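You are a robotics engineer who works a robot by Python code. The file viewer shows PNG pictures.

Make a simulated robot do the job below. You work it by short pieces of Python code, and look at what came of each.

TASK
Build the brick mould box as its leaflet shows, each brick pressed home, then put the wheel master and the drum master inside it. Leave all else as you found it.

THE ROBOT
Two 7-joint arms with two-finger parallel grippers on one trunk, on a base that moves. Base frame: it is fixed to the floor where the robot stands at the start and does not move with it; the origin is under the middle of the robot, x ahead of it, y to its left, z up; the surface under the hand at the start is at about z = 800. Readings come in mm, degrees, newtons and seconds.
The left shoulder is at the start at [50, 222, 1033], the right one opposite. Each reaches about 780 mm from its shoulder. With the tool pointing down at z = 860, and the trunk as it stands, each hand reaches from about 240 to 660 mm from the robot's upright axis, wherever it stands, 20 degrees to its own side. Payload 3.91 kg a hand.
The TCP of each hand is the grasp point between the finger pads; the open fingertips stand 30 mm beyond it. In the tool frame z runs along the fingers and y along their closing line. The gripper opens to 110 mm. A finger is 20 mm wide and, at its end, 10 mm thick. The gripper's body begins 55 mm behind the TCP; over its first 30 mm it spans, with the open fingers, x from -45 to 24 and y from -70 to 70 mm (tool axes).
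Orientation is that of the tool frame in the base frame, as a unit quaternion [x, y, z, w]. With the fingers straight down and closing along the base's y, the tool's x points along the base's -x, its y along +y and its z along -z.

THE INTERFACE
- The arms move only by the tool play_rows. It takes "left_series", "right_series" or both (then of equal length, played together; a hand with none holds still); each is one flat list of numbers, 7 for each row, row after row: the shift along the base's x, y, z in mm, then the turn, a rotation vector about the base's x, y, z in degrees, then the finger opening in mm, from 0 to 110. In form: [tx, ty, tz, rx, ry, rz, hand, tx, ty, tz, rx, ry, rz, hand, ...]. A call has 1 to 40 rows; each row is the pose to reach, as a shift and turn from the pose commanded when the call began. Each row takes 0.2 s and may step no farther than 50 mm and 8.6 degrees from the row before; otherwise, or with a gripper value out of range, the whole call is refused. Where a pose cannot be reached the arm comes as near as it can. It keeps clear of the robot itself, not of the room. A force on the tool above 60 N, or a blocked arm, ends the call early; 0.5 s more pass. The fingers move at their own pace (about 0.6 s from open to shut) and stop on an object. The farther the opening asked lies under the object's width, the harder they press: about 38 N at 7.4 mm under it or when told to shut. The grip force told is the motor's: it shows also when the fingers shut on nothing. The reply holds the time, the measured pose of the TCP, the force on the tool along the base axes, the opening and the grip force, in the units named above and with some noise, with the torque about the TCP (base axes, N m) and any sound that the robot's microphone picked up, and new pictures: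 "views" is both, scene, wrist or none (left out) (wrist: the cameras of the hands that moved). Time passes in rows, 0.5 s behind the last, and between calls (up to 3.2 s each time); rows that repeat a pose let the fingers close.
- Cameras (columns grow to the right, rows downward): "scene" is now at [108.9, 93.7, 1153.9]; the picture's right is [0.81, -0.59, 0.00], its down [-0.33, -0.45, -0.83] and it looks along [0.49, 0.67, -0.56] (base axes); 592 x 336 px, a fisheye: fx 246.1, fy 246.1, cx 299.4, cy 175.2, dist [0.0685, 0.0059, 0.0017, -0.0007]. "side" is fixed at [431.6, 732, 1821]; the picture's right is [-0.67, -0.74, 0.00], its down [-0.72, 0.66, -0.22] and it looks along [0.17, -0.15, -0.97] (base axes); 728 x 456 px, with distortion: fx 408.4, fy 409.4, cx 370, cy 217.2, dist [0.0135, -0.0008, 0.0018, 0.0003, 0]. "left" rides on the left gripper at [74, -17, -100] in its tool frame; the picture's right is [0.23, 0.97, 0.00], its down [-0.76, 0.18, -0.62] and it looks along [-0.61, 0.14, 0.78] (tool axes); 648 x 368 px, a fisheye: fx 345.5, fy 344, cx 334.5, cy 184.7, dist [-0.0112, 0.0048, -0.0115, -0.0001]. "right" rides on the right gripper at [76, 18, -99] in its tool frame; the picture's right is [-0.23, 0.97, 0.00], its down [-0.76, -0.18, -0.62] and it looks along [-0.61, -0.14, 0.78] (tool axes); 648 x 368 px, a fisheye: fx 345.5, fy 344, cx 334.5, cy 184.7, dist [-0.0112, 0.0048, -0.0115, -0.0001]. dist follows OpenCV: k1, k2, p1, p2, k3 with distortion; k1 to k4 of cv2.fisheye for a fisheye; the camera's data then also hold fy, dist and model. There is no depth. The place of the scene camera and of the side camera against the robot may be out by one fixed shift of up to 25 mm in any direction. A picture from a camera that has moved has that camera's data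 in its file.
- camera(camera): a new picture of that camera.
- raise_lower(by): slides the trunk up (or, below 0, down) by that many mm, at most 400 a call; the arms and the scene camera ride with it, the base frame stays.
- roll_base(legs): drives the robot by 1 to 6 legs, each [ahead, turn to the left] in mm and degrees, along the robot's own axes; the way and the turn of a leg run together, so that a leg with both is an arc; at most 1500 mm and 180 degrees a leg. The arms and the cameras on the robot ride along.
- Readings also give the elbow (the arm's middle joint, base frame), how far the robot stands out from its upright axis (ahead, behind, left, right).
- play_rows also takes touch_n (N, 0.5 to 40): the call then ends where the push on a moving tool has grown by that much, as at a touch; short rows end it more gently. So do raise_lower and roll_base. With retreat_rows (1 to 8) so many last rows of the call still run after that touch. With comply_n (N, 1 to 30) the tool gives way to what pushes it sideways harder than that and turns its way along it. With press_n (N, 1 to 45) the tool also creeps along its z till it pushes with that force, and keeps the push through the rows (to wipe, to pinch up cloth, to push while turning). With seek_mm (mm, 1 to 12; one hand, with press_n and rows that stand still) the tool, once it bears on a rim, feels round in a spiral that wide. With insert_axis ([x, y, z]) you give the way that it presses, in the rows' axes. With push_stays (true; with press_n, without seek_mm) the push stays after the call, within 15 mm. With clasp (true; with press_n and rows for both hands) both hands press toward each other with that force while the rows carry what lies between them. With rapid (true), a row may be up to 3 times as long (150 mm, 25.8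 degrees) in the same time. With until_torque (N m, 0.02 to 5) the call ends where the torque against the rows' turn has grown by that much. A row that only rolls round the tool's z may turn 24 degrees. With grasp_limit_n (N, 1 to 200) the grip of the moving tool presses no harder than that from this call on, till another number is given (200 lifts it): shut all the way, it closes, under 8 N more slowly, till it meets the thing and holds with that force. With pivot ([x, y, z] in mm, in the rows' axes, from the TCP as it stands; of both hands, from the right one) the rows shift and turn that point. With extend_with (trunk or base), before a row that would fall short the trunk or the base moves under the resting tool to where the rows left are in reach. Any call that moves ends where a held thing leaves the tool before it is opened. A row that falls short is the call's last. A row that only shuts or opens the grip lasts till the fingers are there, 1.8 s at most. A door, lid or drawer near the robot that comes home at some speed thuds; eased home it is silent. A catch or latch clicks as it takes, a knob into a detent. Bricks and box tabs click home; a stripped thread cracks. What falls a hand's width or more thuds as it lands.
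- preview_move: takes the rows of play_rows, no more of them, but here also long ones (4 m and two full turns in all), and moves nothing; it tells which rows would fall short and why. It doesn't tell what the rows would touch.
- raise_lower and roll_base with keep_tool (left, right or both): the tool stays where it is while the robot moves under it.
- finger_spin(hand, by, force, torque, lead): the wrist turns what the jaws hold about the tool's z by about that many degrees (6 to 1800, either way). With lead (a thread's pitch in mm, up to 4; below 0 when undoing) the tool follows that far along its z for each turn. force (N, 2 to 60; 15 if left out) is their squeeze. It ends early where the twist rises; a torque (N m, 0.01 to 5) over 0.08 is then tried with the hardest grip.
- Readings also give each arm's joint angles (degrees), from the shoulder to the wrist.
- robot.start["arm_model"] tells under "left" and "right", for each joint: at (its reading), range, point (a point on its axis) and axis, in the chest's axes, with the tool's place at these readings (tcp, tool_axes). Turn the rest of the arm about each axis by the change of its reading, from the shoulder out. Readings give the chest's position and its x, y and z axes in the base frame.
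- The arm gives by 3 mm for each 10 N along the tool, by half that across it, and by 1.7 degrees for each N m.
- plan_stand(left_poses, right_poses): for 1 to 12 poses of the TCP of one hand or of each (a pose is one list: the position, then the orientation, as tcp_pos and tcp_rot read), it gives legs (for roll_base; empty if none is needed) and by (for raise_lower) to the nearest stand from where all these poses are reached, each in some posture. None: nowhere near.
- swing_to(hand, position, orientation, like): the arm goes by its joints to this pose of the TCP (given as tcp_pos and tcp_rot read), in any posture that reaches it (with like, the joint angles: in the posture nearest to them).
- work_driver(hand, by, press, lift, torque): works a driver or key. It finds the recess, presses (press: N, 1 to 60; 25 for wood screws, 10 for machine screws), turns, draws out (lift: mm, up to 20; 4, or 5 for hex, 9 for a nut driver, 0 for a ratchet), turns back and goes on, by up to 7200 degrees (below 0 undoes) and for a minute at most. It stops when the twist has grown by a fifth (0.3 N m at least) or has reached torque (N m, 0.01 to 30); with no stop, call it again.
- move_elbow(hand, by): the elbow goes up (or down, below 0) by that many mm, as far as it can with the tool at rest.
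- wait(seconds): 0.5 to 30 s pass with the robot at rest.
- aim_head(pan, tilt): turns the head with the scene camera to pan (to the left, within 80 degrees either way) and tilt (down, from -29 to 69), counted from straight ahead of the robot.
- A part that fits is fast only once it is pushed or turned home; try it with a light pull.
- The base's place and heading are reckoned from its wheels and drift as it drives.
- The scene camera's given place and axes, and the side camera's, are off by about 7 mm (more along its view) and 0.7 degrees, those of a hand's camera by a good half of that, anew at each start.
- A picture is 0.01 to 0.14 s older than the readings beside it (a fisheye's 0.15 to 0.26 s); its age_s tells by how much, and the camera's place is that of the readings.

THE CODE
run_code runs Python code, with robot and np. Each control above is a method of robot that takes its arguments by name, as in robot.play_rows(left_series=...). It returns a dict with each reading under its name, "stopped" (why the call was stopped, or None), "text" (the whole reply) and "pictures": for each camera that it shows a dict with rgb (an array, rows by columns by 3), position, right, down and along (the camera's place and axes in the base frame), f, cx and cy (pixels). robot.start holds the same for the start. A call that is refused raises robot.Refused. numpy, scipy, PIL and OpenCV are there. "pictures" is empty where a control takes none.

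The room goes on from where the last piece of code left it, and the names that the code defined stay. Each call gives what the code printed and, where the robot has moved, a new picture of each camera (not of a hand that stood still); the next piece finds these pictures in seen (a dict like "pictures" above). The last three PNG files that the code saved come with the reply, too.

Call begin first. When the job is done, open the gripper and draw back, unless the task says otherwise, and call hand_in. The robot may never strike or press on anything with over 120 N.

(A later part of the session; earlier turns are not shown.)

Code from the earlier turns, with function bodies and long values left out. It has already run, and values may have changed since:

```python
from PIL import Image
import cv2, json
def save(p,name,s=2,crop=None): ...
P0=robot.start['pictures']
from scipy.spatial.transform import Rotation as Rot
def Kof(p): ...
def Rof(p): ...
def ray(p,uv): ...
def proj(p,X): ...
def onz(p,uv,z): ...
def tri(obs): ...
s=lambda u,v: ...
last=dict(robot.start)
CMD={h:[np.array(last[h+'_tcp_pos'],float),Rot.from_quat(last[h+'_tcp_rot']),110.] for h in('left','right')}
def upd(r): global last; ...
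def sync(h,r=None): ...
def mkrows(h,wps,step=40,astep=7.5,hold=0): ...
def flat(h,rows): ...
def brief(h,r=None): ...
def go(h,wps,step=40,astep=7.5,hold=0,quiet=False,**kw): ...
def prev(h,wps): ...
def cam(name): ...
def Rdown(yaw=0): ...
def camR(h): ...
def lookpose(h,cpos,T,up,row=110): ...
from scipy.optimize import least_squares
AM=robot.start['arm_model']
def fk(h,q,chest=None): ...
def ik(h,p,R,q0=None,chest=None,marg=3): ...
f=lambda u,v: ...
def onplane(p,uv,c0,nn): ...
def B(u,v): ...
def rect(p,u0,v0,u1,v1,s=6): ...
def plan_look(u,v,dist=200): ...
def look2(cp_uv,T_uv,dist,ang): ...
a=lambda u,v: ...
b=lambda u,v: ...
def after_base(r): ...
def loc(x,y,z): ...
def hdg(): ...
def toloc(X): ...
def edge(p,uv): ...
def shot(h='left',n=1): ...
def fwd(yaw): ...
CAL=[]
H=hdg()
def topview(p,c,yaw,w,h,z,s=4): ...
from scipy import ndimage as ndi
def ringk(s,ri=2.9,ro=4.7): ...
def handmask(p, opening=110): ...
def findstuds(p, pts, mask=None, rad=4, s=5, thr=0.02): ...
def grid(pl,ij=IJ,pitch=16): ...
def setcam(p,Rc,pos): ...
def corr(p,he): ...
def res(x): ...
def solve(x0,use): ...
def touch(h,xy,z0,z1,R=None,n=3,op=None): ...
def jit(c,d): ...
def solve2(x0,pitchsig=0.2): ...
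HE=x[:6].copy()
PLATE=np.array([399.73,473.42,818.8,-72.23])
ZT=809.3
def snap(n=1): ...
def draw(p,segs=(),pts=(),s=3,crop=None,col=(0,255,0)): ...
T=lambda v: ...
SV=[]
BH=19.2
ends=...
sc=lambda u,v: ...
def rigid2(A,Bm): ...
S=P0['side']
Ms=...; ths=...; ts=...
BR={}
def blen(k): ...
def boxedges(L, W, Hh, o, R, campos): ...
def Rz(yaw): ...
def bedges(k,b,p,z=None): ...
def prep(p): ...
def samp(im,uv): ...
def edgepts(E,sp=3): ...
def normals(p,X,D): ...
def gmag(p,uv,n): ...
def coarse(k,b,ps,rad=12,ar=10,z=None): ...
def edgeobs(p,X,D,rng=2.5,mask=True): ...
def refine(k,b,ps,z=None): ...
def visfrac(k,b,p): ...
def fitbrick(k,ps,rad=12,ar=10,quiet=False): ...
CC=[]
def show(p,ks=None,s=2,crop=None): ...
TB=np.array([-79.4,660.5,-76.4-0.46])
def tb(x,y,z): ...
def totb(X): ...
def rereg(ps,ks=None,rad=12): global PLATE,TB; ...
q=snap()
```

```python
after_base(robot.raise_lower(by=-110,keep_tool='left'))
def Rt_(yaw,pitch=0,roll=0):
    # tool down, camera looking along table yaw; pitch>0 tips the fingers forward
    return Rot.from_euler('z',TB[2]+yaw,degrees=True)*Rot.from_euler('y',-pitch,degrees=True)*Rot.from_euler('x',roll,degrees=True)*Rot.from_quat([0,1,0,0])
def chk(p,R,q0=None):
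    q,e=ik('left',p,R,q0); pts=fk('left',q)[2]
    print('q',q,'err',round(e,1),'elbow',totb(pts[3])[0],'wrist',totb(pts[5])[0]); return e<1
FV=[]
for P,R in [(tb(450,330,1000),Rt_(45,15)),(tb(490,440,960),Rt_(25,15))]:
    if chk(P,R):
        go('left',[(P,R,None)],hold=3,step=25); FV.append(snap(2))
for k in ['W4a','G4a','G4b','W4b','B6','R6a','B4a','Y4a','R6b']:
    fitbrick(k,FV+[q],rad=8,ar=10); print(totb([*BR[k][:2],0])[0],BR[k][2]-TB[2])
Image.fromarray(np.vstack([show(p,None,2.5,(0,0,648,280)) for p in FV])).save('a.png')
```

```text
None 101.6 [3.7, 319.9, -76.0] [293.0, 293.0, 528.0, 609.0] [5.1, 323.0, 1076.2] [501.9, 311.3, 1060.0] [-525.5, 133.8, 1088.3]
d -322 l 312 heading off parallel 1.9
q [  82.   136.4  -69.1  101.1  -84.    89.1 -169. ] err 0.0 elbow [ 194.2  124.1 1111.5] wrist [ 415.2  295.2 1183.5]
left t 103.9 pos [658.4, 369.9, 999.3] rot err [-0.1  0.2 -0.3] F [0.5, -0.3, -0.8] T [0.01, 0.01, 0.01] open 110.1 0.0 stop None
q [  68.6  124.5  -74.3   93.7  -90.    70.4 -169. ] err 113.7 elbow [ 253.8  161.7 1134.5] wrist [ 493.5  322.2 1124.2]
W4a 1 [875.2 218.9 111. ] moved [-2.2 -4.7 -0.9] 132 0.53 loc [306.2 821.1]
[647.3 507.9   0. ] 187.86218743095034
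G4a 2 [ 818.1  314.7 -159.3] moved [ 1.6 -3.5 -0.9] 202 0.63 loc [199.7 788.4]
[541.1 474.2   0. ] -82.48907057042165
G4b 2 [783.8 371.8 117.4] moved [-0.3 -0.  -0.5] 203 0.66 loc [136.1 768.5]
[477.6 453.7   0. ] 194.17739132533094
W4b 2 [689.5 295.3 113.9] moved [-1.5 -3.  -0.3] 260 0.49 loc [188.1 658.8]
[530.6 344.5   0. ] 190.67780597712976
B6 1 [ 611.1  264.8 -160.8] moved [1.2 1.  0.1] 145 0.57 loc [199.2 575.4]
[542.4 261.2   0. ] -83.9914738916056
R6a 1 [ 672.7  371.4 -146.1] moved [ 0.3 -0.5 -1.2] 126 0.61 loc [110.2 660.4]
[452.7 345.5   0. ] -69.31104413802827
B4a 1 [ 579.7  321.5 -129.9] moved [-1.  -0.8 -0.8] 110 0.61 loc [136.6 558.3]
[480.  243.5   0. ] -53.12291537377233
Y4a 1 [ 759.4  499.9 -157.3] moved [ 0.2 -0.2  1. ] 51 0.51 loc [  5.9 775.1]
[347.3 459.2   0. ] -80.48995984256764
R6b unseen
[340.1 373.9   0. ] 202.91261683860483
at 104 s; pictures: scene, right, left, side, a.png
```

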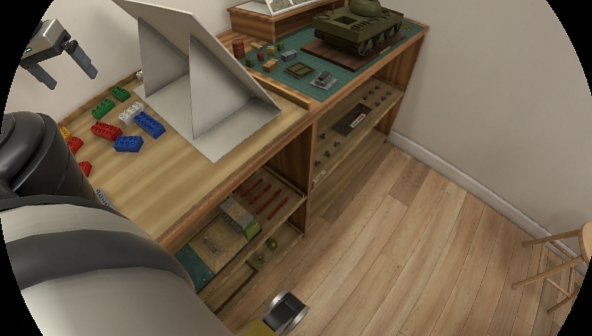

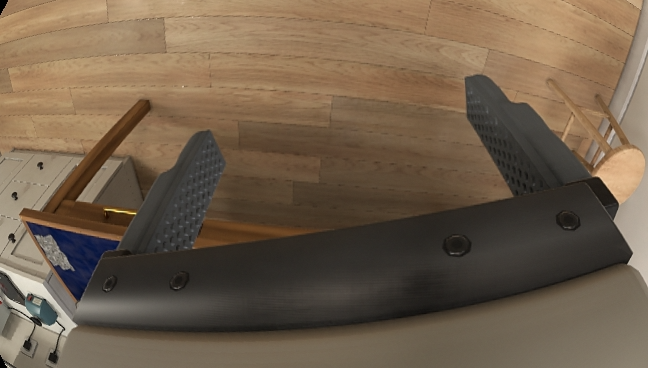

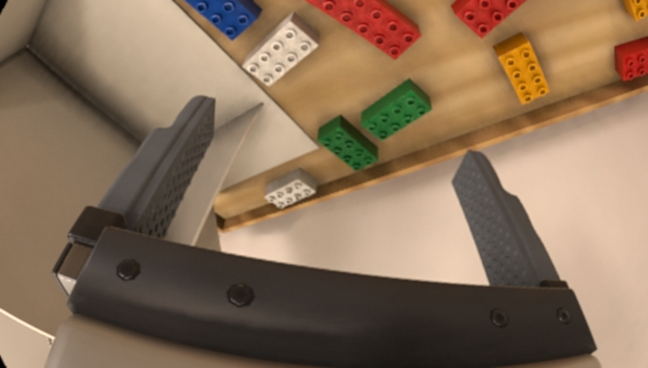

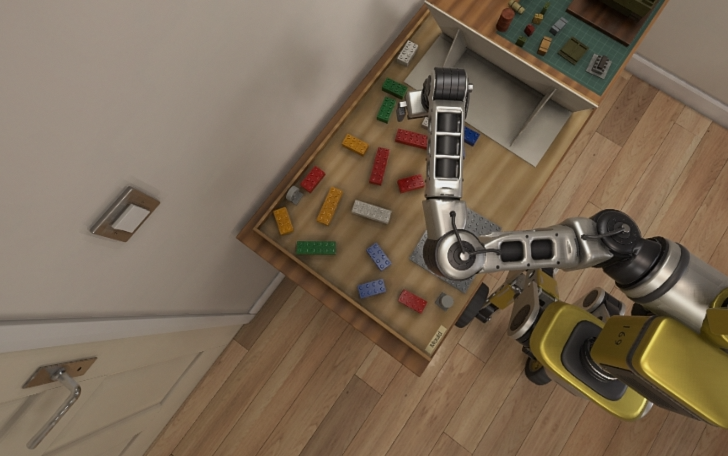

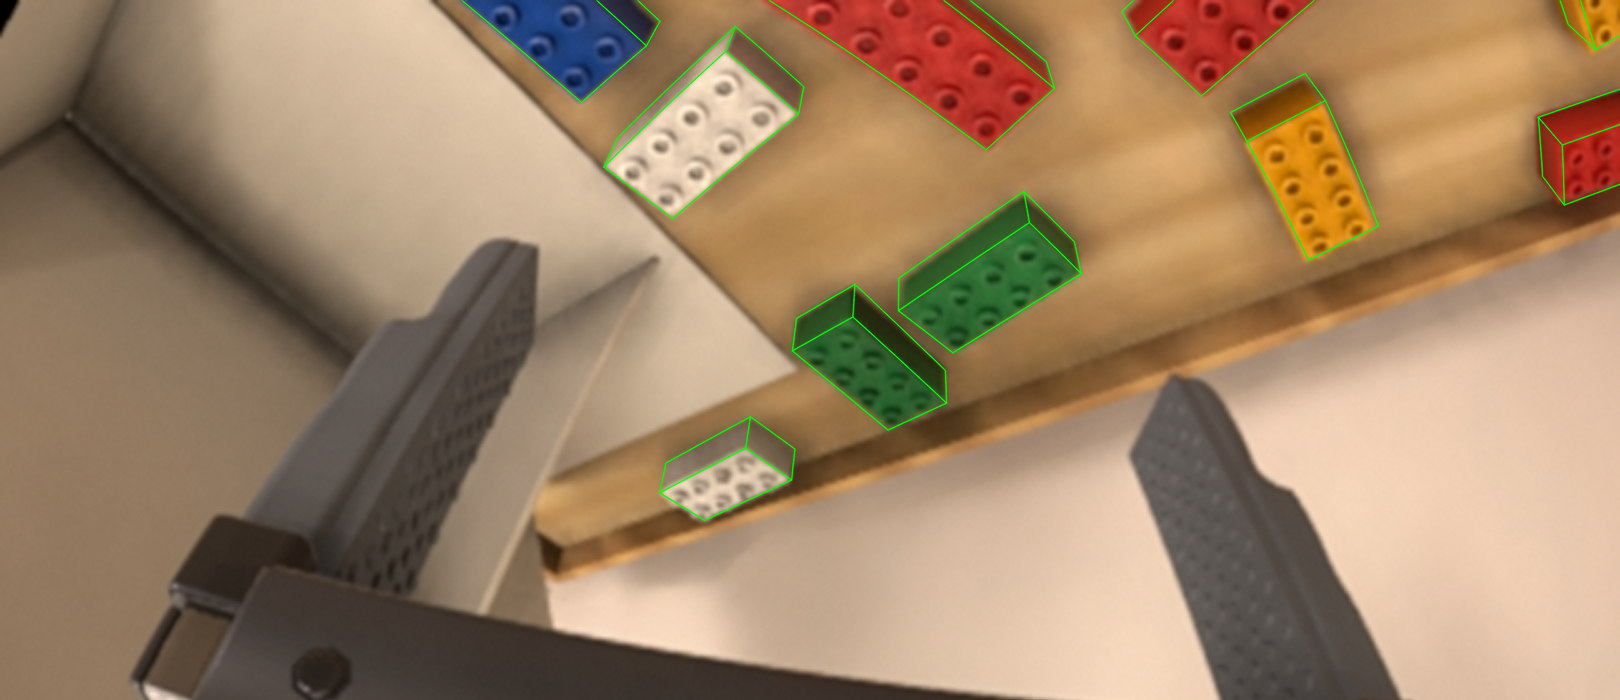

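```python
F=FV[0]; f=lambda u,v:((u+.5)/2.5-.5,(v+.5)/2.5-.5); g=lambda u,v:((u+.5)/2-.5,(v+.5)/2-.5)
print('foot corner, far edge',totb(onz(F,[f(797,371),f(556,476),f(440,3)],812)))
print('rim inner bottom',totb(onz(F,[f(560,545),f(900,432),f(1200,322),f(1500,227)],ZT)))
print('rim corner',tri([(SV[1],(1460/1.3-648,325/1.3)),(SV[2],(470/1.3,790/1.3-368))]))
for z in (828,835):print('rim outer top',z,totb(onz(F,[f(556,581),f(900,472),f(1200,362),f(1500,265)],z)))
print('gusset tip',totb(tri([(F,f(657,259)),(q,g(600,421))])[0]),totb(onz(q,[g(434,74)],812)))
print('board foot near',totb(onz(q,[g(143,86)],812)))
print('board top far, side',totb(onz(F,[(52,340)],1083)))
# from the start frame
c0w=np.array([307.1,524.5]); c1w=grid(PLATE,[(-.5,-.5)])[0,:2]; dth=2.2
M=Rz(dth)[:2,:2]
for P in ([427.6,116.5,1083],[843.2,216.3,1081],[865.7,56.9,823]): print(totb([*(M@(np.array(P[:2])-c0w)+c1w),P[2]]))
for pitch in (30,38,45):
    for roll in (0,8,12,16,20):
        R=Rt_(188,-pitch,0); R=Rot.from_rotvec(fwd(TB[2])*np.radians(roll))*R
        tip=tb(640,507,ZT+11); P=tip-R.apply([0,0,25]); print(pitch,roll,end=' '); chk(P,R,[70,120,-75,30,-90,60,0])
```

```text
foot corner, far edge [[577.7 470.  812. ]
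 [743.6 473.1 812. ]
 [576.8 252.7 812. ]]
rim inner bottom [[804.9 530.4 809.3]
 [560.5 532.9 809.3]
 [408.4 527.6 809.3]
 [260.2 530.8 809.3]]
rim corner (array([715.7, 813.6, 864.2]), [array([-0.3,  1.7]), array([ 0.4, -1.9])])
rim outer top 828 [[814.7 541.2 828. ]
 [563.9 539.4 828. ]
 [413.6 530.9 828. ]
 [270.3 532.6 828. ]]
rim outer top 835 [[802.7 532.8 835. ]
 [559.2 531.1 835. ]
 [413.2 522.8 835. ]
 [274.  524.4 835. ]]
gusset tip [[589.  387.1 811.4]] [[590.5 134.8 812. ]]
board foot near [[770.   55.5 812. ]]
board top far, side [[1807.4  550.6 1083. ]]
[[ 625.4   56.1 1083. ]]
[[ 606.6  483.1 1081. ]]
[[767.3 474.9 823. ]]
30 0 q [ 64.3  78.7 -89.7   7.8 -37.2  69.1 -72. ] err 15.3 elbow [ 464.3  195.3 1040. ] wrist [ 530.1  474.4 1007.3]
30 8 q [ 51.4  86.2 -74.3  24.9 -44.2  56.7 -68.5] err 0.0 elbow [ 427.3  202.8 1053.8] wrist [ 533.5  466.3 1002.6]
30 12 q [ 62.7  91.5 -90.3  36.5 -43.3  47.7 -65.7] err 0.0 elbow [ 404.2  204.9 1068.2] wrist [533.5 453.7 999.3]
30 16 q [ 70.9  94.9 -97.7  44.3 -49.1  41.2 -62. ] err 0.0 elbow [ 387.3  204.9 1073.1] wrist [533.5 441.3 995.2]
30 20 q [  75.6   97.5 -101.5   50.6  -56.2   35.7  -57.6] err 0.0 elbow [ 373.8  204.2 1074.8] wrist [533.5 429.3 990.1]
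38 0 q [ 51.5  79.8 -79.5   7.9 -25.8  67.3 -78. ] err 9.9 elbow [ 452.6  196.7 1031.6] wrist [507.3 477.1 990.6]
38 8 q [ 53.   89.8 -89.9  29.6 -18.7  50.5 -79.7] err 0.0 elbow [ 410.7  204.4 1061. ] wrist [508.9 465.2 985.5]
38 12 q [  72.4   93.9 -106.3   38.6  -24.3   42.8  -78.7] err 0.0 elbow [ 390.8  205.  1068.8] wrist [508.9 453.8 982.2]
38 16 q [  90.9   97.7 -117.6   45.3  -36.9   37.5  -74.5] err 0.0 elbow [ 371.3  203.9 1064.1] wrist [508.9 442.6 978.1]
38 20 q [ 102.8  101.4 -122.6   50.8  -50.5   33.9  -69.3] err 0.0 elbow [ 354.6  201.5 1053.8] wrist [508.9 431.7 973.2]
45 0 q [ 44.4  80.  -91.1   7.7   1.6  66.3 -85. ] err 7.1 elbow [ 443.4  196.8 1022.6] wrist [488.7 477.6 973.2]
45 8 q [ 51.4  90.4 -98.3  30.4   3.4  49.2 -92.2] err 0.0 elbow [ 405.7  204.6 1060.5] wrist [489.5 464.9 967.9]
45 12 q [  86.9   94.9 -124.6   38.3   -7.9   42.   -91.7] err 0.0 elbow [ 383.9  204.6 1062.9] wrist [489.4 454.7 964.6]
45 16 q [ 132.   105.7 -136.4   44.2  -53.7   42.4  -77. ] err 0.0 elbow [ 353.5  196.7 1018. ] wrist [489.4 444.7 960.6]
45 20 q [ 128.9  107.9 -133.    49.1  -57.2   37.8  -76.6] err 0.0 elbow [ 341.9  194.  1014.5] wrist [489.4 435.1 955.9]
at 104 s; pictures: none, as the robot has not moved
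```

```python
def rectp(c,yaw,L,W):
    return np.array([np.array(c[:2])+fwd(yaw)[:2]*a*L/2+fwd(yaw+90)[:2]*b*W/2 for a,b in((1,1),(-1,1),(-1,-1),(1,-1))])
def pdist(A,Bq):
    best=-1e9
    for P,Q in((A,Bq),(Bq,A)):
        for i in range(len(P)):
            e=P[(i+1)%len(P)]-P[i]; n=np.array([e[1],-e[0]])/np.linalg.norm(e)
            best=max(best,((Q-P[i])@n).min())
    return best
MAST={'wheel':np.array([148,503,10.]),'drum':np.array([160,50,0.])}  # table frame, rough
def obstacles(skip=()):
    O={k:rectp(b,b[2],blen(k),32) for k,b in BR.items() if k not in skip}
    for k,m in MAST.items():
        if k not in skip: O[k]=rectp(tb(m[0],m[1],0),TB[2]+m[2],36,36)
    O['rim']=rectp(tb(400,540,0),TB[2],900,20); O['rimL']=rectp(tb(15,270,0),TB[2],20,560)
    return O
def drawmap(extra=(),name='a.png',circ=((30,-93,560),)):
    im=np.full((1400,1700,3),235,np.uint8); T=lambda P:np.array([[60+2*a,1160-2*b] for a,b in totb(np.c_[P,np.zeros(len(P))])[:,:2]]).astype(np.int32)
    for x_ in range(0,801,100): cv2.line(im,(60+2*x_,0),(60+2*x_,1160),(200,200,200)); cv2.putText(im,str(x_),(45+2*x_,1185),0,.7,(0,0,0),2)
    for y_ in range(0,551,100): cv2.line(im,(60,1160-2*y_),(1700,1160-2*y_),(200,200,200)); cv2.putText(im,str(y_),(5,1160-2*y_),0,.7,(0,0,0),2)
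    cv2.fillPoly(im,[T(rectp(PLATE,PLATE[3],192,160))],(150,150,150)); cv2.fillPoly(im,[T(rectp(tb(673,262,0),TB[2],192,416))],(200,200,180))
    col={'R':(220,40,40),'B':(60,90,230),'G':(40,160,60),'Y':(240,180,20),'W':(255,255,255)}
    for k,P in obstacles().items():
        cv2.fillPoly(im,[T(P)],col.get(k[0],(120,110,100))); cv2.polylines(im,[T(P)],True,(0,0,0)); cv2.putText(im,k,tuple(T(P).mean(0).astype(int)-[22,-8]),0,.7,(0,0,0),2)
    for P in extra: cv2.polylines(im,[T(P)],True,(255,0,255),2)
    for x_,y_,r_ in circ: cv2.circle(im,(int(60+2*x_),int(1160-2*y_)),2*r_,(0,120,120),2)
    Image.fromarray(cv2.resize(im[:1200],None,fx=.7,fy=.7,interpolation=cv2.INTER_AREA)).save(name)
print('drum',totb(tri([(CC[2],(520,490-368)),(CC[3],(1256-648,463-368))])[0]))
print('left rim',totb(onz(SV[3],[((1420/1.3-648),545/1.3-368),((1290/1.3-648),695/1.3-368)],828)))
drawmap(circ=((30,-93,560),(397,-93,230),(397,-93,575)))
```

```text
drum [[156.2  45.8 853.5]]
left rim [[ 22.  112.1 828. ]
 [ 22.8 265.2 828. ]]
at 104 s; pictures: a.png
```

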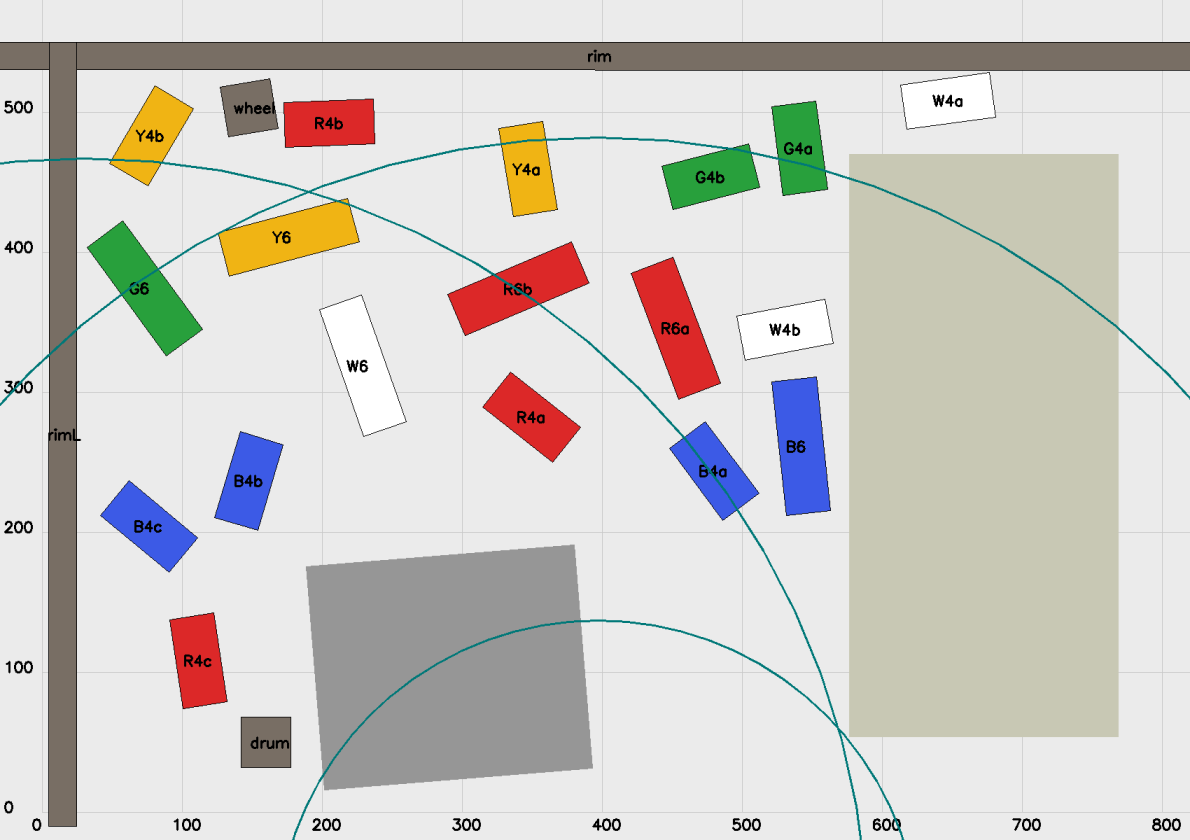

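```python
def chest_at(x,z,y=-315): return (tb(x,y,z),Rz(TB[2]))
seeds=[[20,92,-50,115,-100,60,-60],[70,120,-75,100,-80,70,-60],[0,60,0,120,-100,60,0]]
def bestik(P,R,chest=None,marg=6):
    out=[ik('left',P,R,s_,chest,marg) for s_ in seeds]; out.sort(key=lambda t:t[1]>1); return out[0]
for rx,tz in [(50,1080),(50,1150),(20,1120)]:
    print('stand',rx,tz)
    for pt,z in [((232,57),855),((232,57),930),((235,110),893),((360,153),855),((116,107),846),((160,50),870)]:
        q_,e=bestik(tb(*pt,z),Rt_(95),chest_at(rx,tz)); print('  ',pt,z,q_,round(e,1))
print('here')
for pt in [(470,50),(470,110),(470,170),(440,140)]:
    q_,e=bestik(tb(*pt,846),Rt_(95)); print(pt,q_,round(e,1))
```

```text
stand 50 1080
   (232, 57) 855 [ 84.2 114.8 -96.1 138.  -93.2  81.8 -62. ] 37.9
   (232, 57) 930 [ 70.4 118.  -64.9 138.  -74.7  89.6 -63.3] 37.3
   (235, 110) 893 [ 41.9 130.9 -62.8 138.  -77.6  60.6 -73.8] 3.2
   (360, 153) 855 [ 27.4 102.6 -43.1 112.3 -85.   71.9 -70.9] 0.0
   (116, 107) 846 [ 23.5 141.  -90.  138.  -75.6  25.3 -99.4] 38.0
   (160, 50) 870 [ 118.3  138.7 -108.2  138.   -95.7  109.   -81.9] 77.1
stand 50 1150
   (232, 57) 855 [  47.6  108.9  -86.2  138.  -108.3   56.4  -50.3] 19.0
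   (232, 57) 930 [ 85.1 115.  -95.3 138.  -92.1  83.2 -62.2] 38.5
   (235, 110) 893 [ 27.6 123.7 -67.5 136.9 -92.6  45.3 -63.8] 0.0
   (360, 153) 855 [ 22.3  96.3 -47.9 109.  -92.8  64.1 -69.1] 0.0
   (116, 107) 846 [   0.2  127.7  -85.8  138.  -158.     9.5  -14. ] 14.7
   (160, 50) 870 [  62.5  123.7 -105.9  138.  -103.7   53.7  -70.2] 59.3
stand 20 1120
   (232, 57) 855 [ 39.6 108.5 -68.7 138.  -99.8  61.4 -50.3] 12.3
   (232, 57) 930 [ 57.2 112.4 -64.4 138.  -83.5  78.5 -57.6] 22.6
   (235, 110) 893 [ 31.4 121.8 -59.5 134.4 -85.2  55.  -65.8] 0.0
   (360, 153) 855 [ 27.1  91.3 -42.3 105.2 -93.   75.  -70.1] 0.0
   (116, 107) 846 [ 49.2 132.9 -98.9 138.  -98.7  43.8 -79.4] 22.2
   (160, 50) 870 [ 109.2  128.7 -119.8  138.  -103.2   91.2  -72.4] 58.3
here
(470, 50) [ 116.8  134.9 -115.2  138.   -99.8  102.7  -78.4] 69.5
(470, 110) [ 57.2 134.5 -87.1 138.  -87.4  59.9 -82.8] 23.7
(470, 170) [ 40.3 137.3 -82.2 131.8 -79.3  46.3 -92.8] 0.0
(440, 140) [ 51.7 141.  -90.  138.  -87.1  52.5 -89.6] 8.8
at 104 s; pictures: none, as the robot has not moved
```

```python
GD=7.5   # fingertips this far above the brick's underside
def toolyaw(R):
    v=-R.apply([1,0,0]); return np.degrees(np.arctan2(v[1],v[0]))
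def wrap(a): return (a+180)%360-180
def tiltof(R): return (R*Rdown(toolyaw(R)).inv()).as_rotvec()
def shoulder(): return loc(50,222,last['chest position'][2])
def j7pred(P,yaw,tilt=np.zeros(3)):
    # joint 7 at P for an unwrapped world yaw, from the present posture
    q=np.array(last['left_joint angles']); y0=toolyaw(CMD['left'][1]); p0=CMD['left'][0]; t0=tiltof(CMD['left'][1])
    rg=AM['left']['range']; keep=rg[6]; rg[6]=[-900,900]
    try:
        for t in (0.33,0.66,1):
            q[6]+=(yaw-y0)/3
            q,e=ik('left',p0+(P-p0)*t,Rot.from_rotvec(t0+(tilt-t0)*t)*Rdown(y0+(yaw-y0)*t),q,marg=2)
    finally: rg[6]=keep
    return q,e
def chooseyaw(P,yaw,tilt=np.zeros(3),period=180,prefer=None,lim=150):
    y0=toolyaw(CMD['left'][1]); q,e=j7pred(P,y0,tilt); c=[]
    for n in range(-4,5):
        y=y0+wrap(yaw-y0)+period*n; j7=q[6]+y-y0
        if abs(j7)<lim: c.append((abs(wrap(y-prefer)) if prefer is not None else abs(y-y0)+.5*abs(j7),y,j7))
    c.sort(); return c[0][1],c[0][2],e
def travel(P,yaw,tilt=np.zeros(3),op=None,hold=0,step=30,quiet=True,force=False):
    # straight line with the yaw going the unwrapped way
    y0=toolyaw(CMD['left'][1]); p0=CMD['left'][0]; t0=tiltof(CMD['left'][1])
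    n=int(max(1,np.ceil(np.linalg.norm(P-p0)/step),np.ceil(abs(yaw-y0)/7),np.ceil(np.degrees(np.linalg.norm(tilt-t0))/3)))
    W=[(p0+(P-p0)*t,Rot.from_rotvec(t0+(tilt-t0)*t)*Rdown(y0+(yaw-y0)*t),op) for t in np.arange(1,n+1)/n]
    chunks=[W[i:i+22] for i in range(0,len(W),22)]
    for i,w in enumerate(chunks):
        t=robot.preview_move(left_series=flat('left',mkrows('left',w,50,8.5)))['text']
        if 'short' in t and not force: raise Exception(t)
        r=go('left',w,step=50,astep=8.5,hold=hold if i==len(chunks)-1 else 0,quiet=quiet)
        if r['stopped']: raise Exception(r['stopped'])
    return r
def fingerclear(c,yaw,op,skip):
    out=[]
    for sg in(-1,1):
        Fp=rectp(np.array(c[:2])+fwd(yaw+90)[:2]*sg*(op/2+5.5),yaw,20,11)
        out.append(min((round(pdist(Fp,P),1),k) for k,P in obstacles(skip).items()))
    return out
def needtilt(P,rmax=572):
    sh=shoulder(); d=P-sh; d[2]=0; u=d/np.linalg.norm(d)
    for a in np.arange(0,25,1.):
        w=P+191*(-u*np.sin(np.radians(a))+np.array([0,0,np.cos(np.radians(a))]))
        if np.linalg.norm(w-sh)<rmax: break
    return np.cross(u,[0,0,1])*np.radians(a)
def tcp_from_tip(tip,yaw,tilt): return tip-(Rot.from_rotvec(tilt)*Rdown(yaw)).apply([0,0,30])
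G={}
def hover(k,mode='side',off=0,op=None,tilt=None,prefer=None,zh=50,pic=True):
    b=BR[k]; W=32 if mode=='side' else blen(k); op=op or W+14
    tip=np.array([b[0],b[1],ZT+GD])+fwd(b[2])*off
    if tilt is None: tilt=needtilt(tip+[0,0,30+zh])
    yaw,j7,e=chooseyaw(tip+[0,0,30+zh],b[2]+(0 if mode=='side' else 90),tilt,prefer=prefer)
    print(k,'yaw',round(wrap(yaw-TB[2])),'j7',round(j7),'tilt',np.degrees(np.linalg.norm(tilt)).round(1),'clear',fingerclear(tip,yaw,op,[k]))
    P=tcp_from_tip(tip+[0,0,zh],yaw,tilt); zc=max(915,P[2])
    if CMD['left'][0][2]<zc-1: go('left',[([*CMD['left'][0][:2],zc],None,None)],quiet=True)
    travel(np.array([P[0],P[1],zc]),yaw,tilt,op=max(op,90))
    go('left',[(P,None,None)],hold=3,quiet=True)
    p=snap(); fitbrick(k,[p],rad=4,ar=4) if visfrac(k,BR[k],p)>0.7 else print('little seen',visfrac(k,BR[k],p))
    G.update(k=k,mode=mode,off=off,op=op,tilt=tilt,yaw=toolyaw(CMD['left'][1]),pic=p)
    if pic: Image.fromarray(show(p,None,2,(0,0,648,290))).save('a.png')
go('left',[(tb(430,330,980),Rt_(70),None)])
hover('G4b',prefer=TB[2]+194)
```

```text
left t 105.1 pos [652.2, 389.6, 979.9] rot err [0.  0.2 0.1] F [0.1, 0.8, 0.2] T [0.04, -0.01, 0.01] open 110.1 0.0 stop None
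G4b yaw -166 j7 -44 tilt 0.0 clear [(np.float64(40.8), 'rim'), (np.float64(31.8), 'R6a')]
G4b 1 [785.4 372.2 118.5] moved [1.6 0.3 1.2] 116 0.63 loc [135.9 770.1]
at 110 s; pictures: scene, left, side, a.png
```

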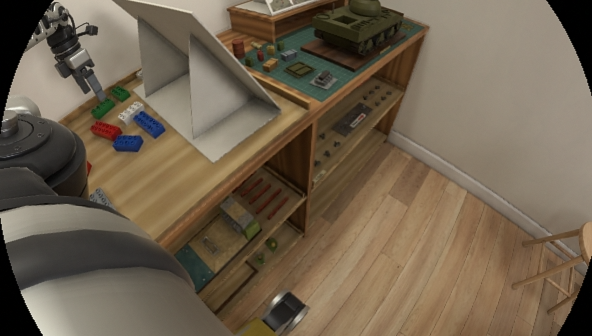

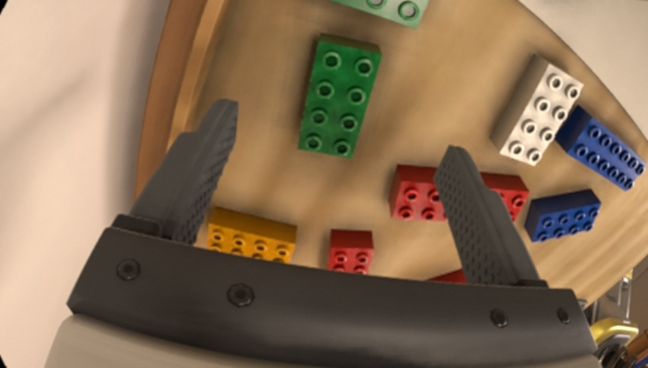

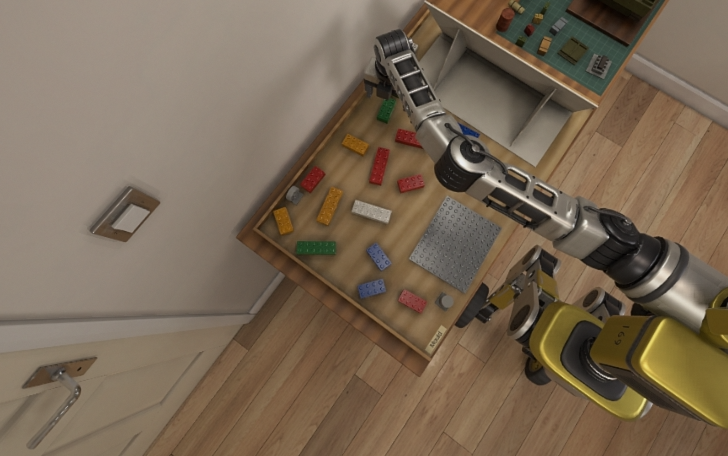

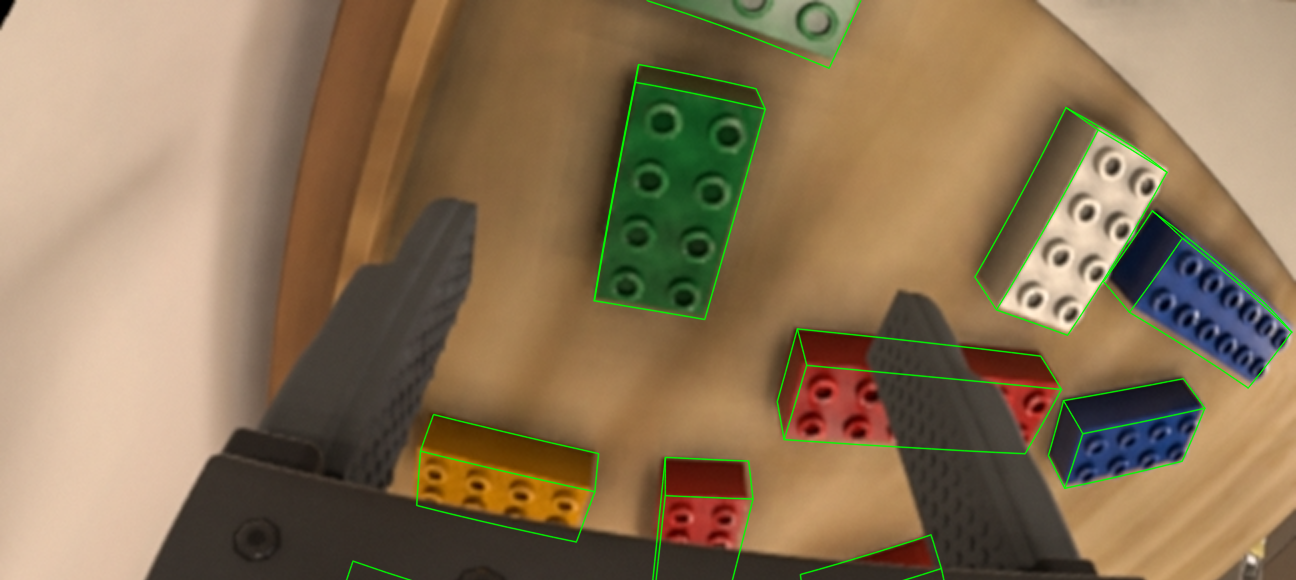

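```python
def grasp(gd=None,lift=915):
    gd=GD if gd is None else gd
    k=G['k']; b=BR[k]; tilt=G['tilt']
    tip=np.array([b[0],b[1],ZT+gd])+fwd(b[2])*G['off']
    y=b[2]+(0 if G['mode']=='side' else 90); y=G['yaw']+(y-G['yaw']+90)%180-90
    R=Rot.from_rotvec(tilt)*Rdown(y); bias=G['pic']['pt']-CMD['left'][0]
    P=tcp_from_tip(tip,y,tilt)-bias
    go('left',[(P+[0,0,26],R,G['op'])],hold=2,quiet=True)
    r=go('left',[(P,None,None)],step=5,touch_n=7,quiet=True)
    if r['stopped']: brief('left'); raise Exception('touched on the way down')
    r=go('left',[(None,None,0)],hold=1,quiet=True); brief('left')
    G['z0']=CMD['left'][0][2]; G['tcp0']=np.array(r['left_tcp_pos']); G['R']=R
    G['dyaw']=wrap(b[2]-y); G['offv']=Rz(y).T@(np.array([b[0],b[1],0])-[*(P+bias)[:2],0])
    if lift:
        r=go('left',[(CMD['left'][0]+[0,0,12],None,None,4),([*CMD['left'][0][:2],max(lift,G['z0']+60)],None,None,20)],hold=1,quiet=True); brief('left')
    return r
grasp()
p=snap(2); save(p,'a.png',3,(180,0,520,280))
```

```text
left t 113.3 pos [786.5, 373.8, 847.3] rot err [-0.3 -0.1  0.1] F [-0.1, 0.1, 0.0] T [-0.01, 0.02, 0.01] open 30.3 38.2 stop None
left t 115.1 pos [785.0, 373.9, 914.6] rot err [-0.3  0.   0.1] F [-0.5, -0.2, -0.3] T [0.03, 0.03, 0.06] open 30.3 37.8 stop None
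at 115 s; pictures: scene, left, side, a.png
```

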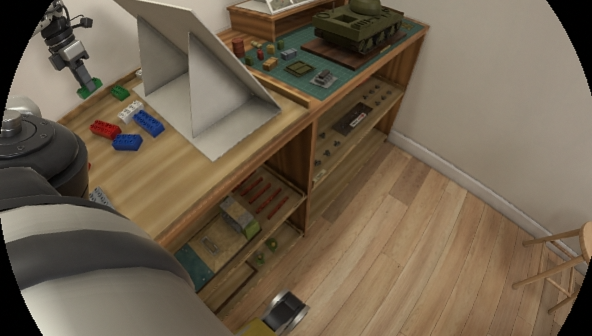

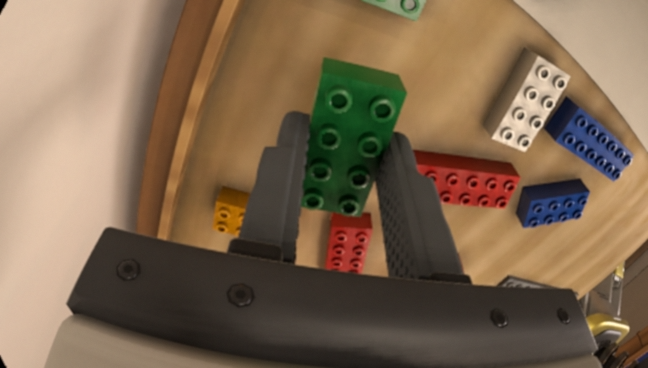

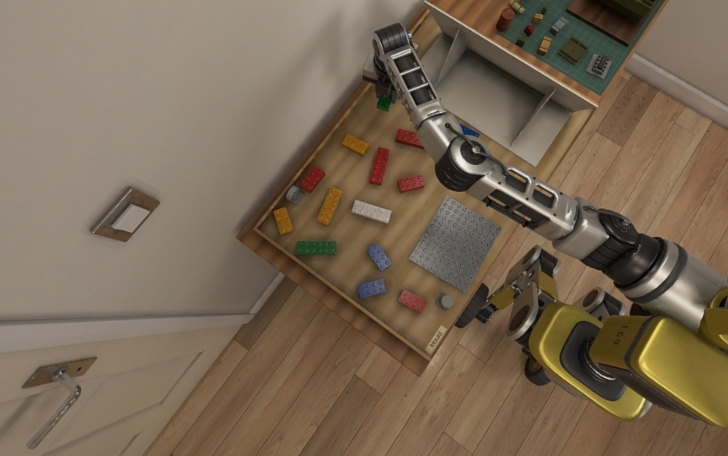

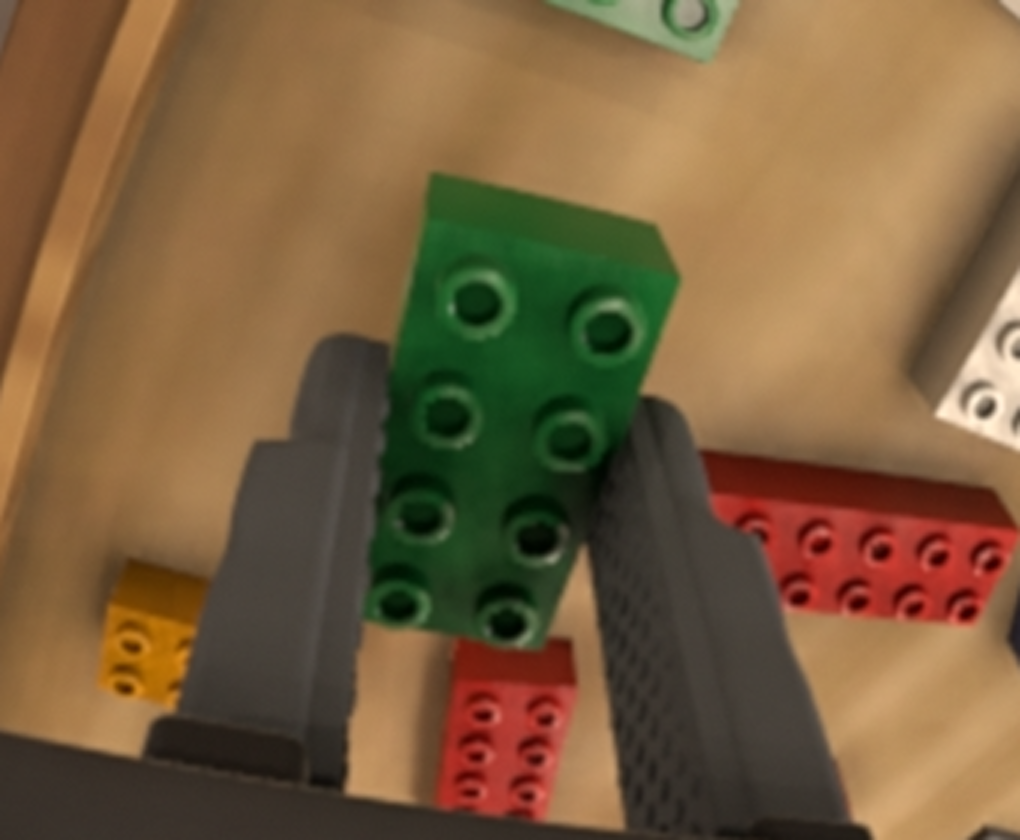

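```python
def park(x,y,byaw,op=None):
    k=G['k']; c=tb(x,y,0); W=32 if G['mode']=='side' else blen(k); op=op or W+12
    tiltT=Rz(G['yaw']).T@G['tilt']
    ty=TB[2]+byaw-(0 if G['mode']=='side' else 90)
    yaw,j7,e=chooseyaw(np.array([c[0],c[1],915.]),ty)
    P=c-Rz(yaw)@G['offv']; P[2]=G['z0']; tilt=Rz(yaw)@tiltT
    tip=P+(Rot.from_rotvec(tilt)*Rdown(yaw)).apply([0,0,30])
    body=min((round(pdist(rectp(c,TB[2]+byaw,blen(k),32),Q),1),n) for n,Q in obstacles([k]).items())
    fc=fingerclear(tip,yaw,op,[k]); print('park',k,'yaw',round(wrap(yaw-TB[2])),'j7',round(j7),'body',body,'fingers',fc)
    assert body[0]>5 and min(fc)[0]>3
    travel(np.array([P[0],P[1],915.]),yaw,tilt)
    go('left',[(P+[0,0,28],None,None,25)],quiet=True)
    r=go('left',[(P+[0,0,6],None,None,6),(P+[0,0,-3],None,None,1.5)],touch_n=4,quiet=True); brief('left')
    go('left',[(None,None,op)],hold=1,quiet=True)
    go('left',[(CMD['left'][0]+[0,0,28],None,None,10),([*CMD['left'][0][:2],905],None,90,20)],hold=3,quiet=True)
    BR[k]=np.array([c[0],c[1],TB[2]+byaw]); p=snap(); fitbrick(k,[p],rad=5,ar=6)
    Image.fromarray(show(p,None,2,(0,0,648,290))).save('b.png'); print(last['left_joint angles'],totb(last['left_elbow']))
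park(152,325,5)
```

```text
park G4b yaw -175 j7 -104 body (np.float64(7.6), 'G6') fingers [(np.float64(25.5), 'G6'), (np.float64(19.6), 'B4b')]
left t 121.6 pos [583.5, 660.1, 846.3] rot err [0. 0. 0.] F [-0.5, -0.2, -0.4] T [0.01, -0.02, 0.04] open 30.3 38.0 stop stopped in row 10 (left hand): the force on the tool changed by as much as was asked; the commanded pose now lies on the row's line, as far along as the tool got
G4b 1 [584.8 658.7 -71.4] moved [ 0.6 -0.8  0.4] 84 0.54 loc [-188.4  642.8]
[40.4, 144.9, -124.4, 76.0, -20.3, 56.4, -102.9] [[ 235.4   89.3 1237.9]]
at 124 s; pictures: scene, left, side, b.png
```

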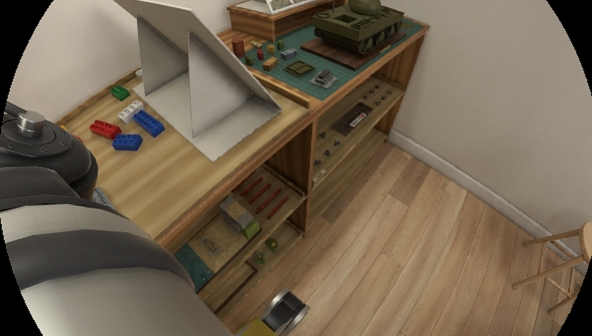

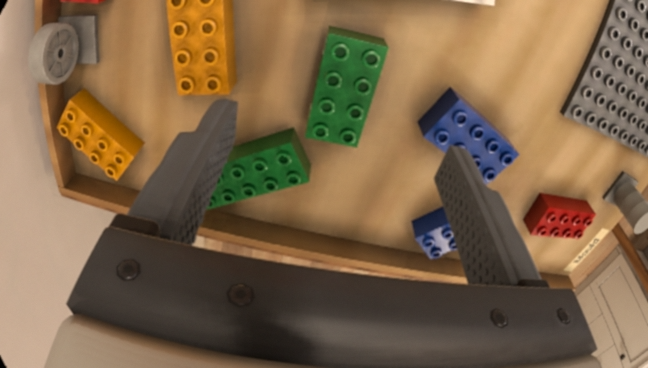

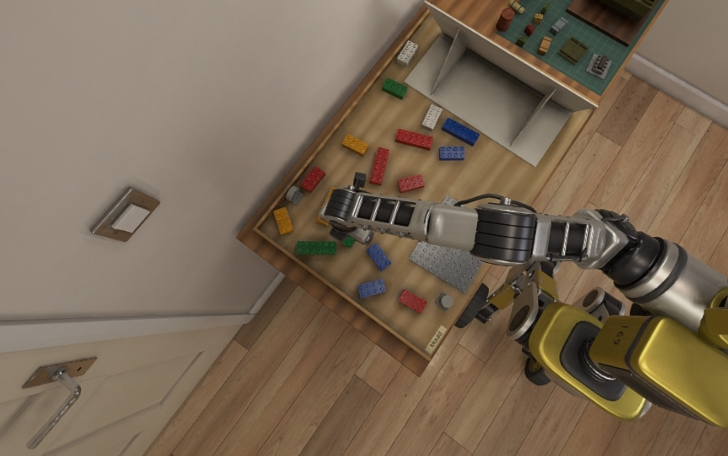

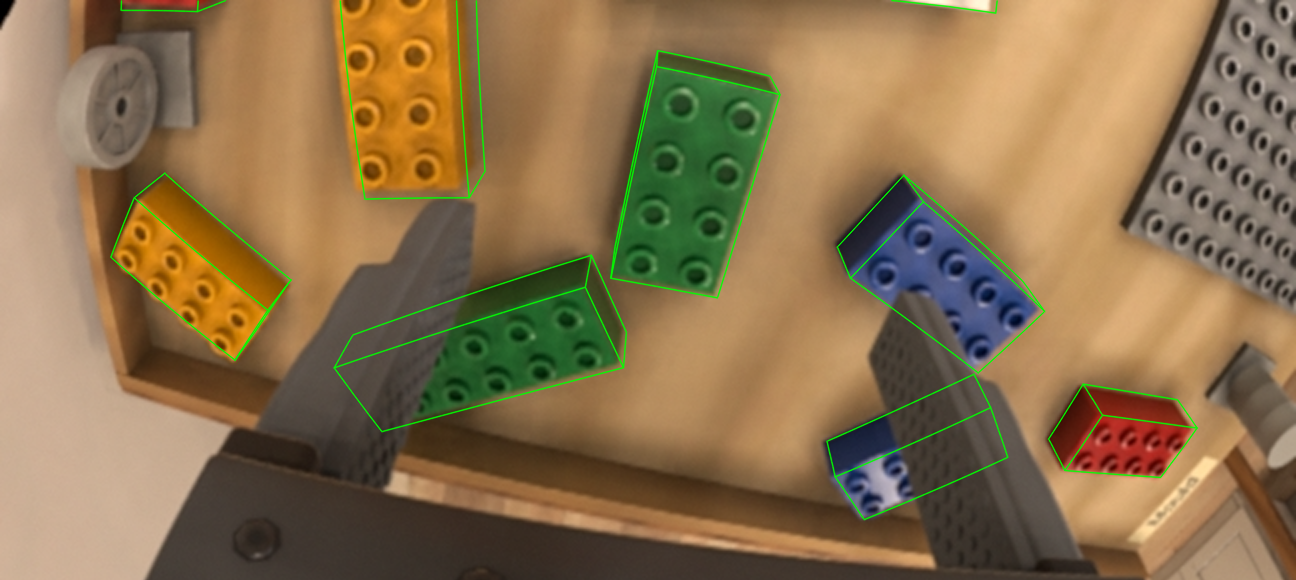

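```python
tl_=Rot.from_rotvec(fwd(TB[2])*np.radians(8))*Rot.from_rotvec(-fwd(TB[2]+90)*np.radians(3))
print(totb(tb(0,0,0)+tl_.apply([0,0,191])))
travel(tb(400,380,915),toolyaw(CMD['left'][1])-60)
hover('G4a',tilt=tl_.as_rotvec(),prefer=TB[2]+97,off=0,zh=40)
print(last['left_joint angles'],totb(last['left_elbow']))
```

```text
[[-10.  -26.5 188.9]]
G4a yaw 98 j7 -142 tilt 8.5 clear [(np.float64(41.5), 'rim'), (np.float64(48.9), 'rim')]
G4a 1 [ 821.1  310.6 -163.2] moved [ 2.9 -4.1 -3.9] 54 0.56 loc [204.1 789.8]
[10.1, 106.4, -50.9, 47.1, -51.2, 65.8, -139.8] [[ 392.6  197.5 1138.4]]
at 129 s; pictures: scene, left, side, a.png
```

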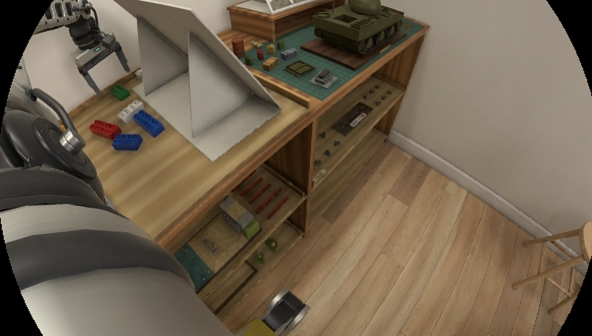

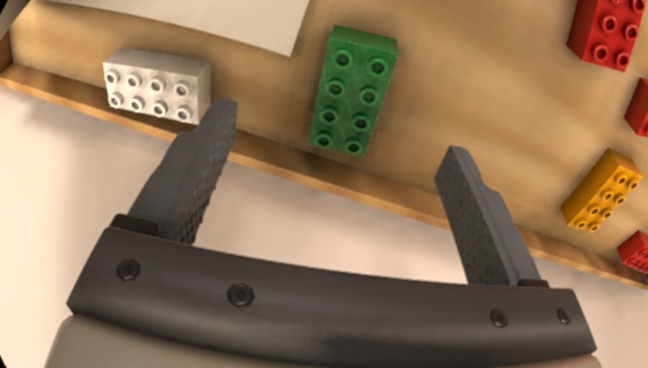

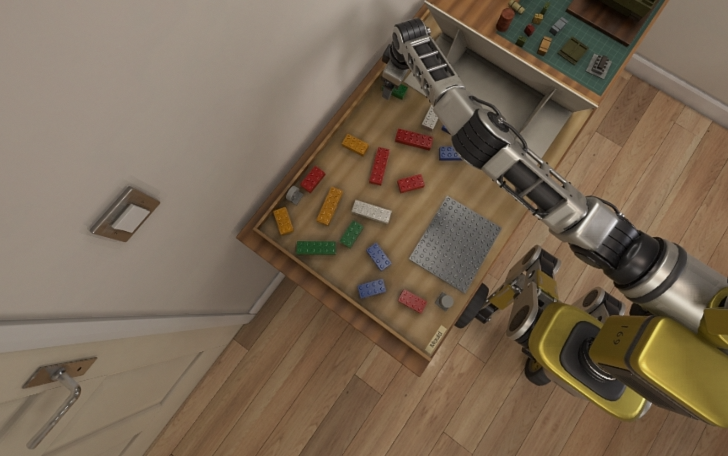

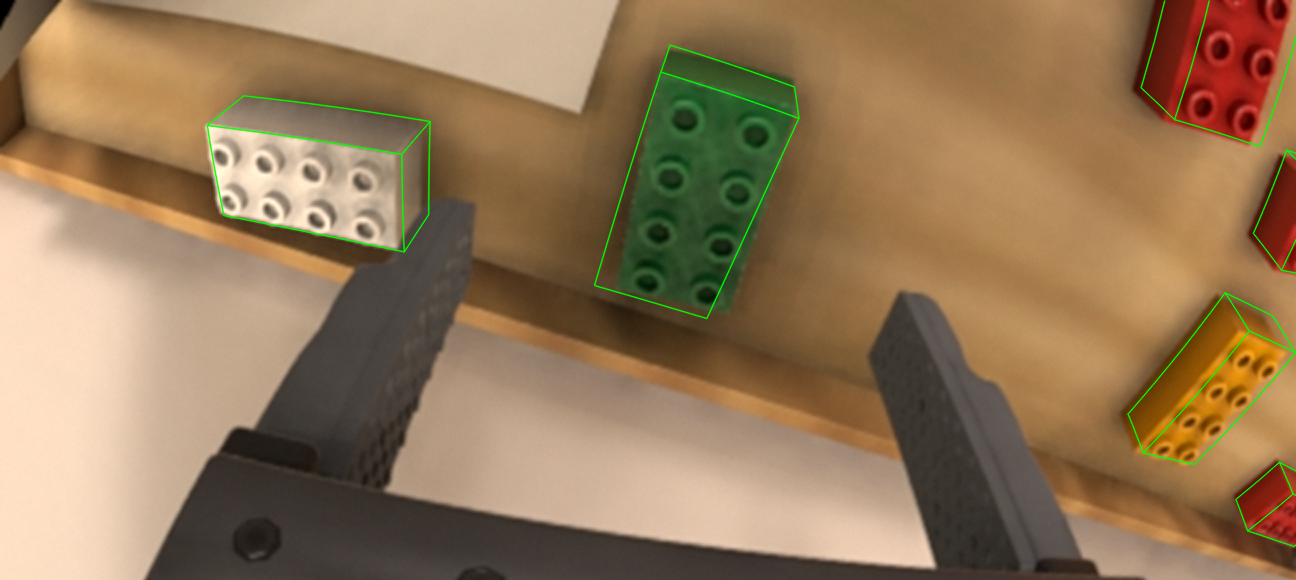

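```python
p=G['pic']; b0=BR['G4a']-[2.9,-4.1,-3.9]
print(coarse('G4a',b0,[p],4,4)-b0, coarse('G4a',b0,[p],7,8)-b0)
print(refine('G4a',b0,[p]),b0)
gm=np.sqrt((p['gx']**2+p['gy']**2).sum(2))
im=np.clip(gm*1200,0,255).astype(np.uint8)*p['mask']
save(np.dstack([im]*3),'a.png',3,(90,0,480,200))
```

```text
[ 3. -4. -4.] [ 3. -4. -4.]
(array([ 819.3,  314.2, -159.8]), 36, np.float64(0.537083803513282)) [ 818.2  314.7 -159.3]
at 129 s; pictures: a.png
```

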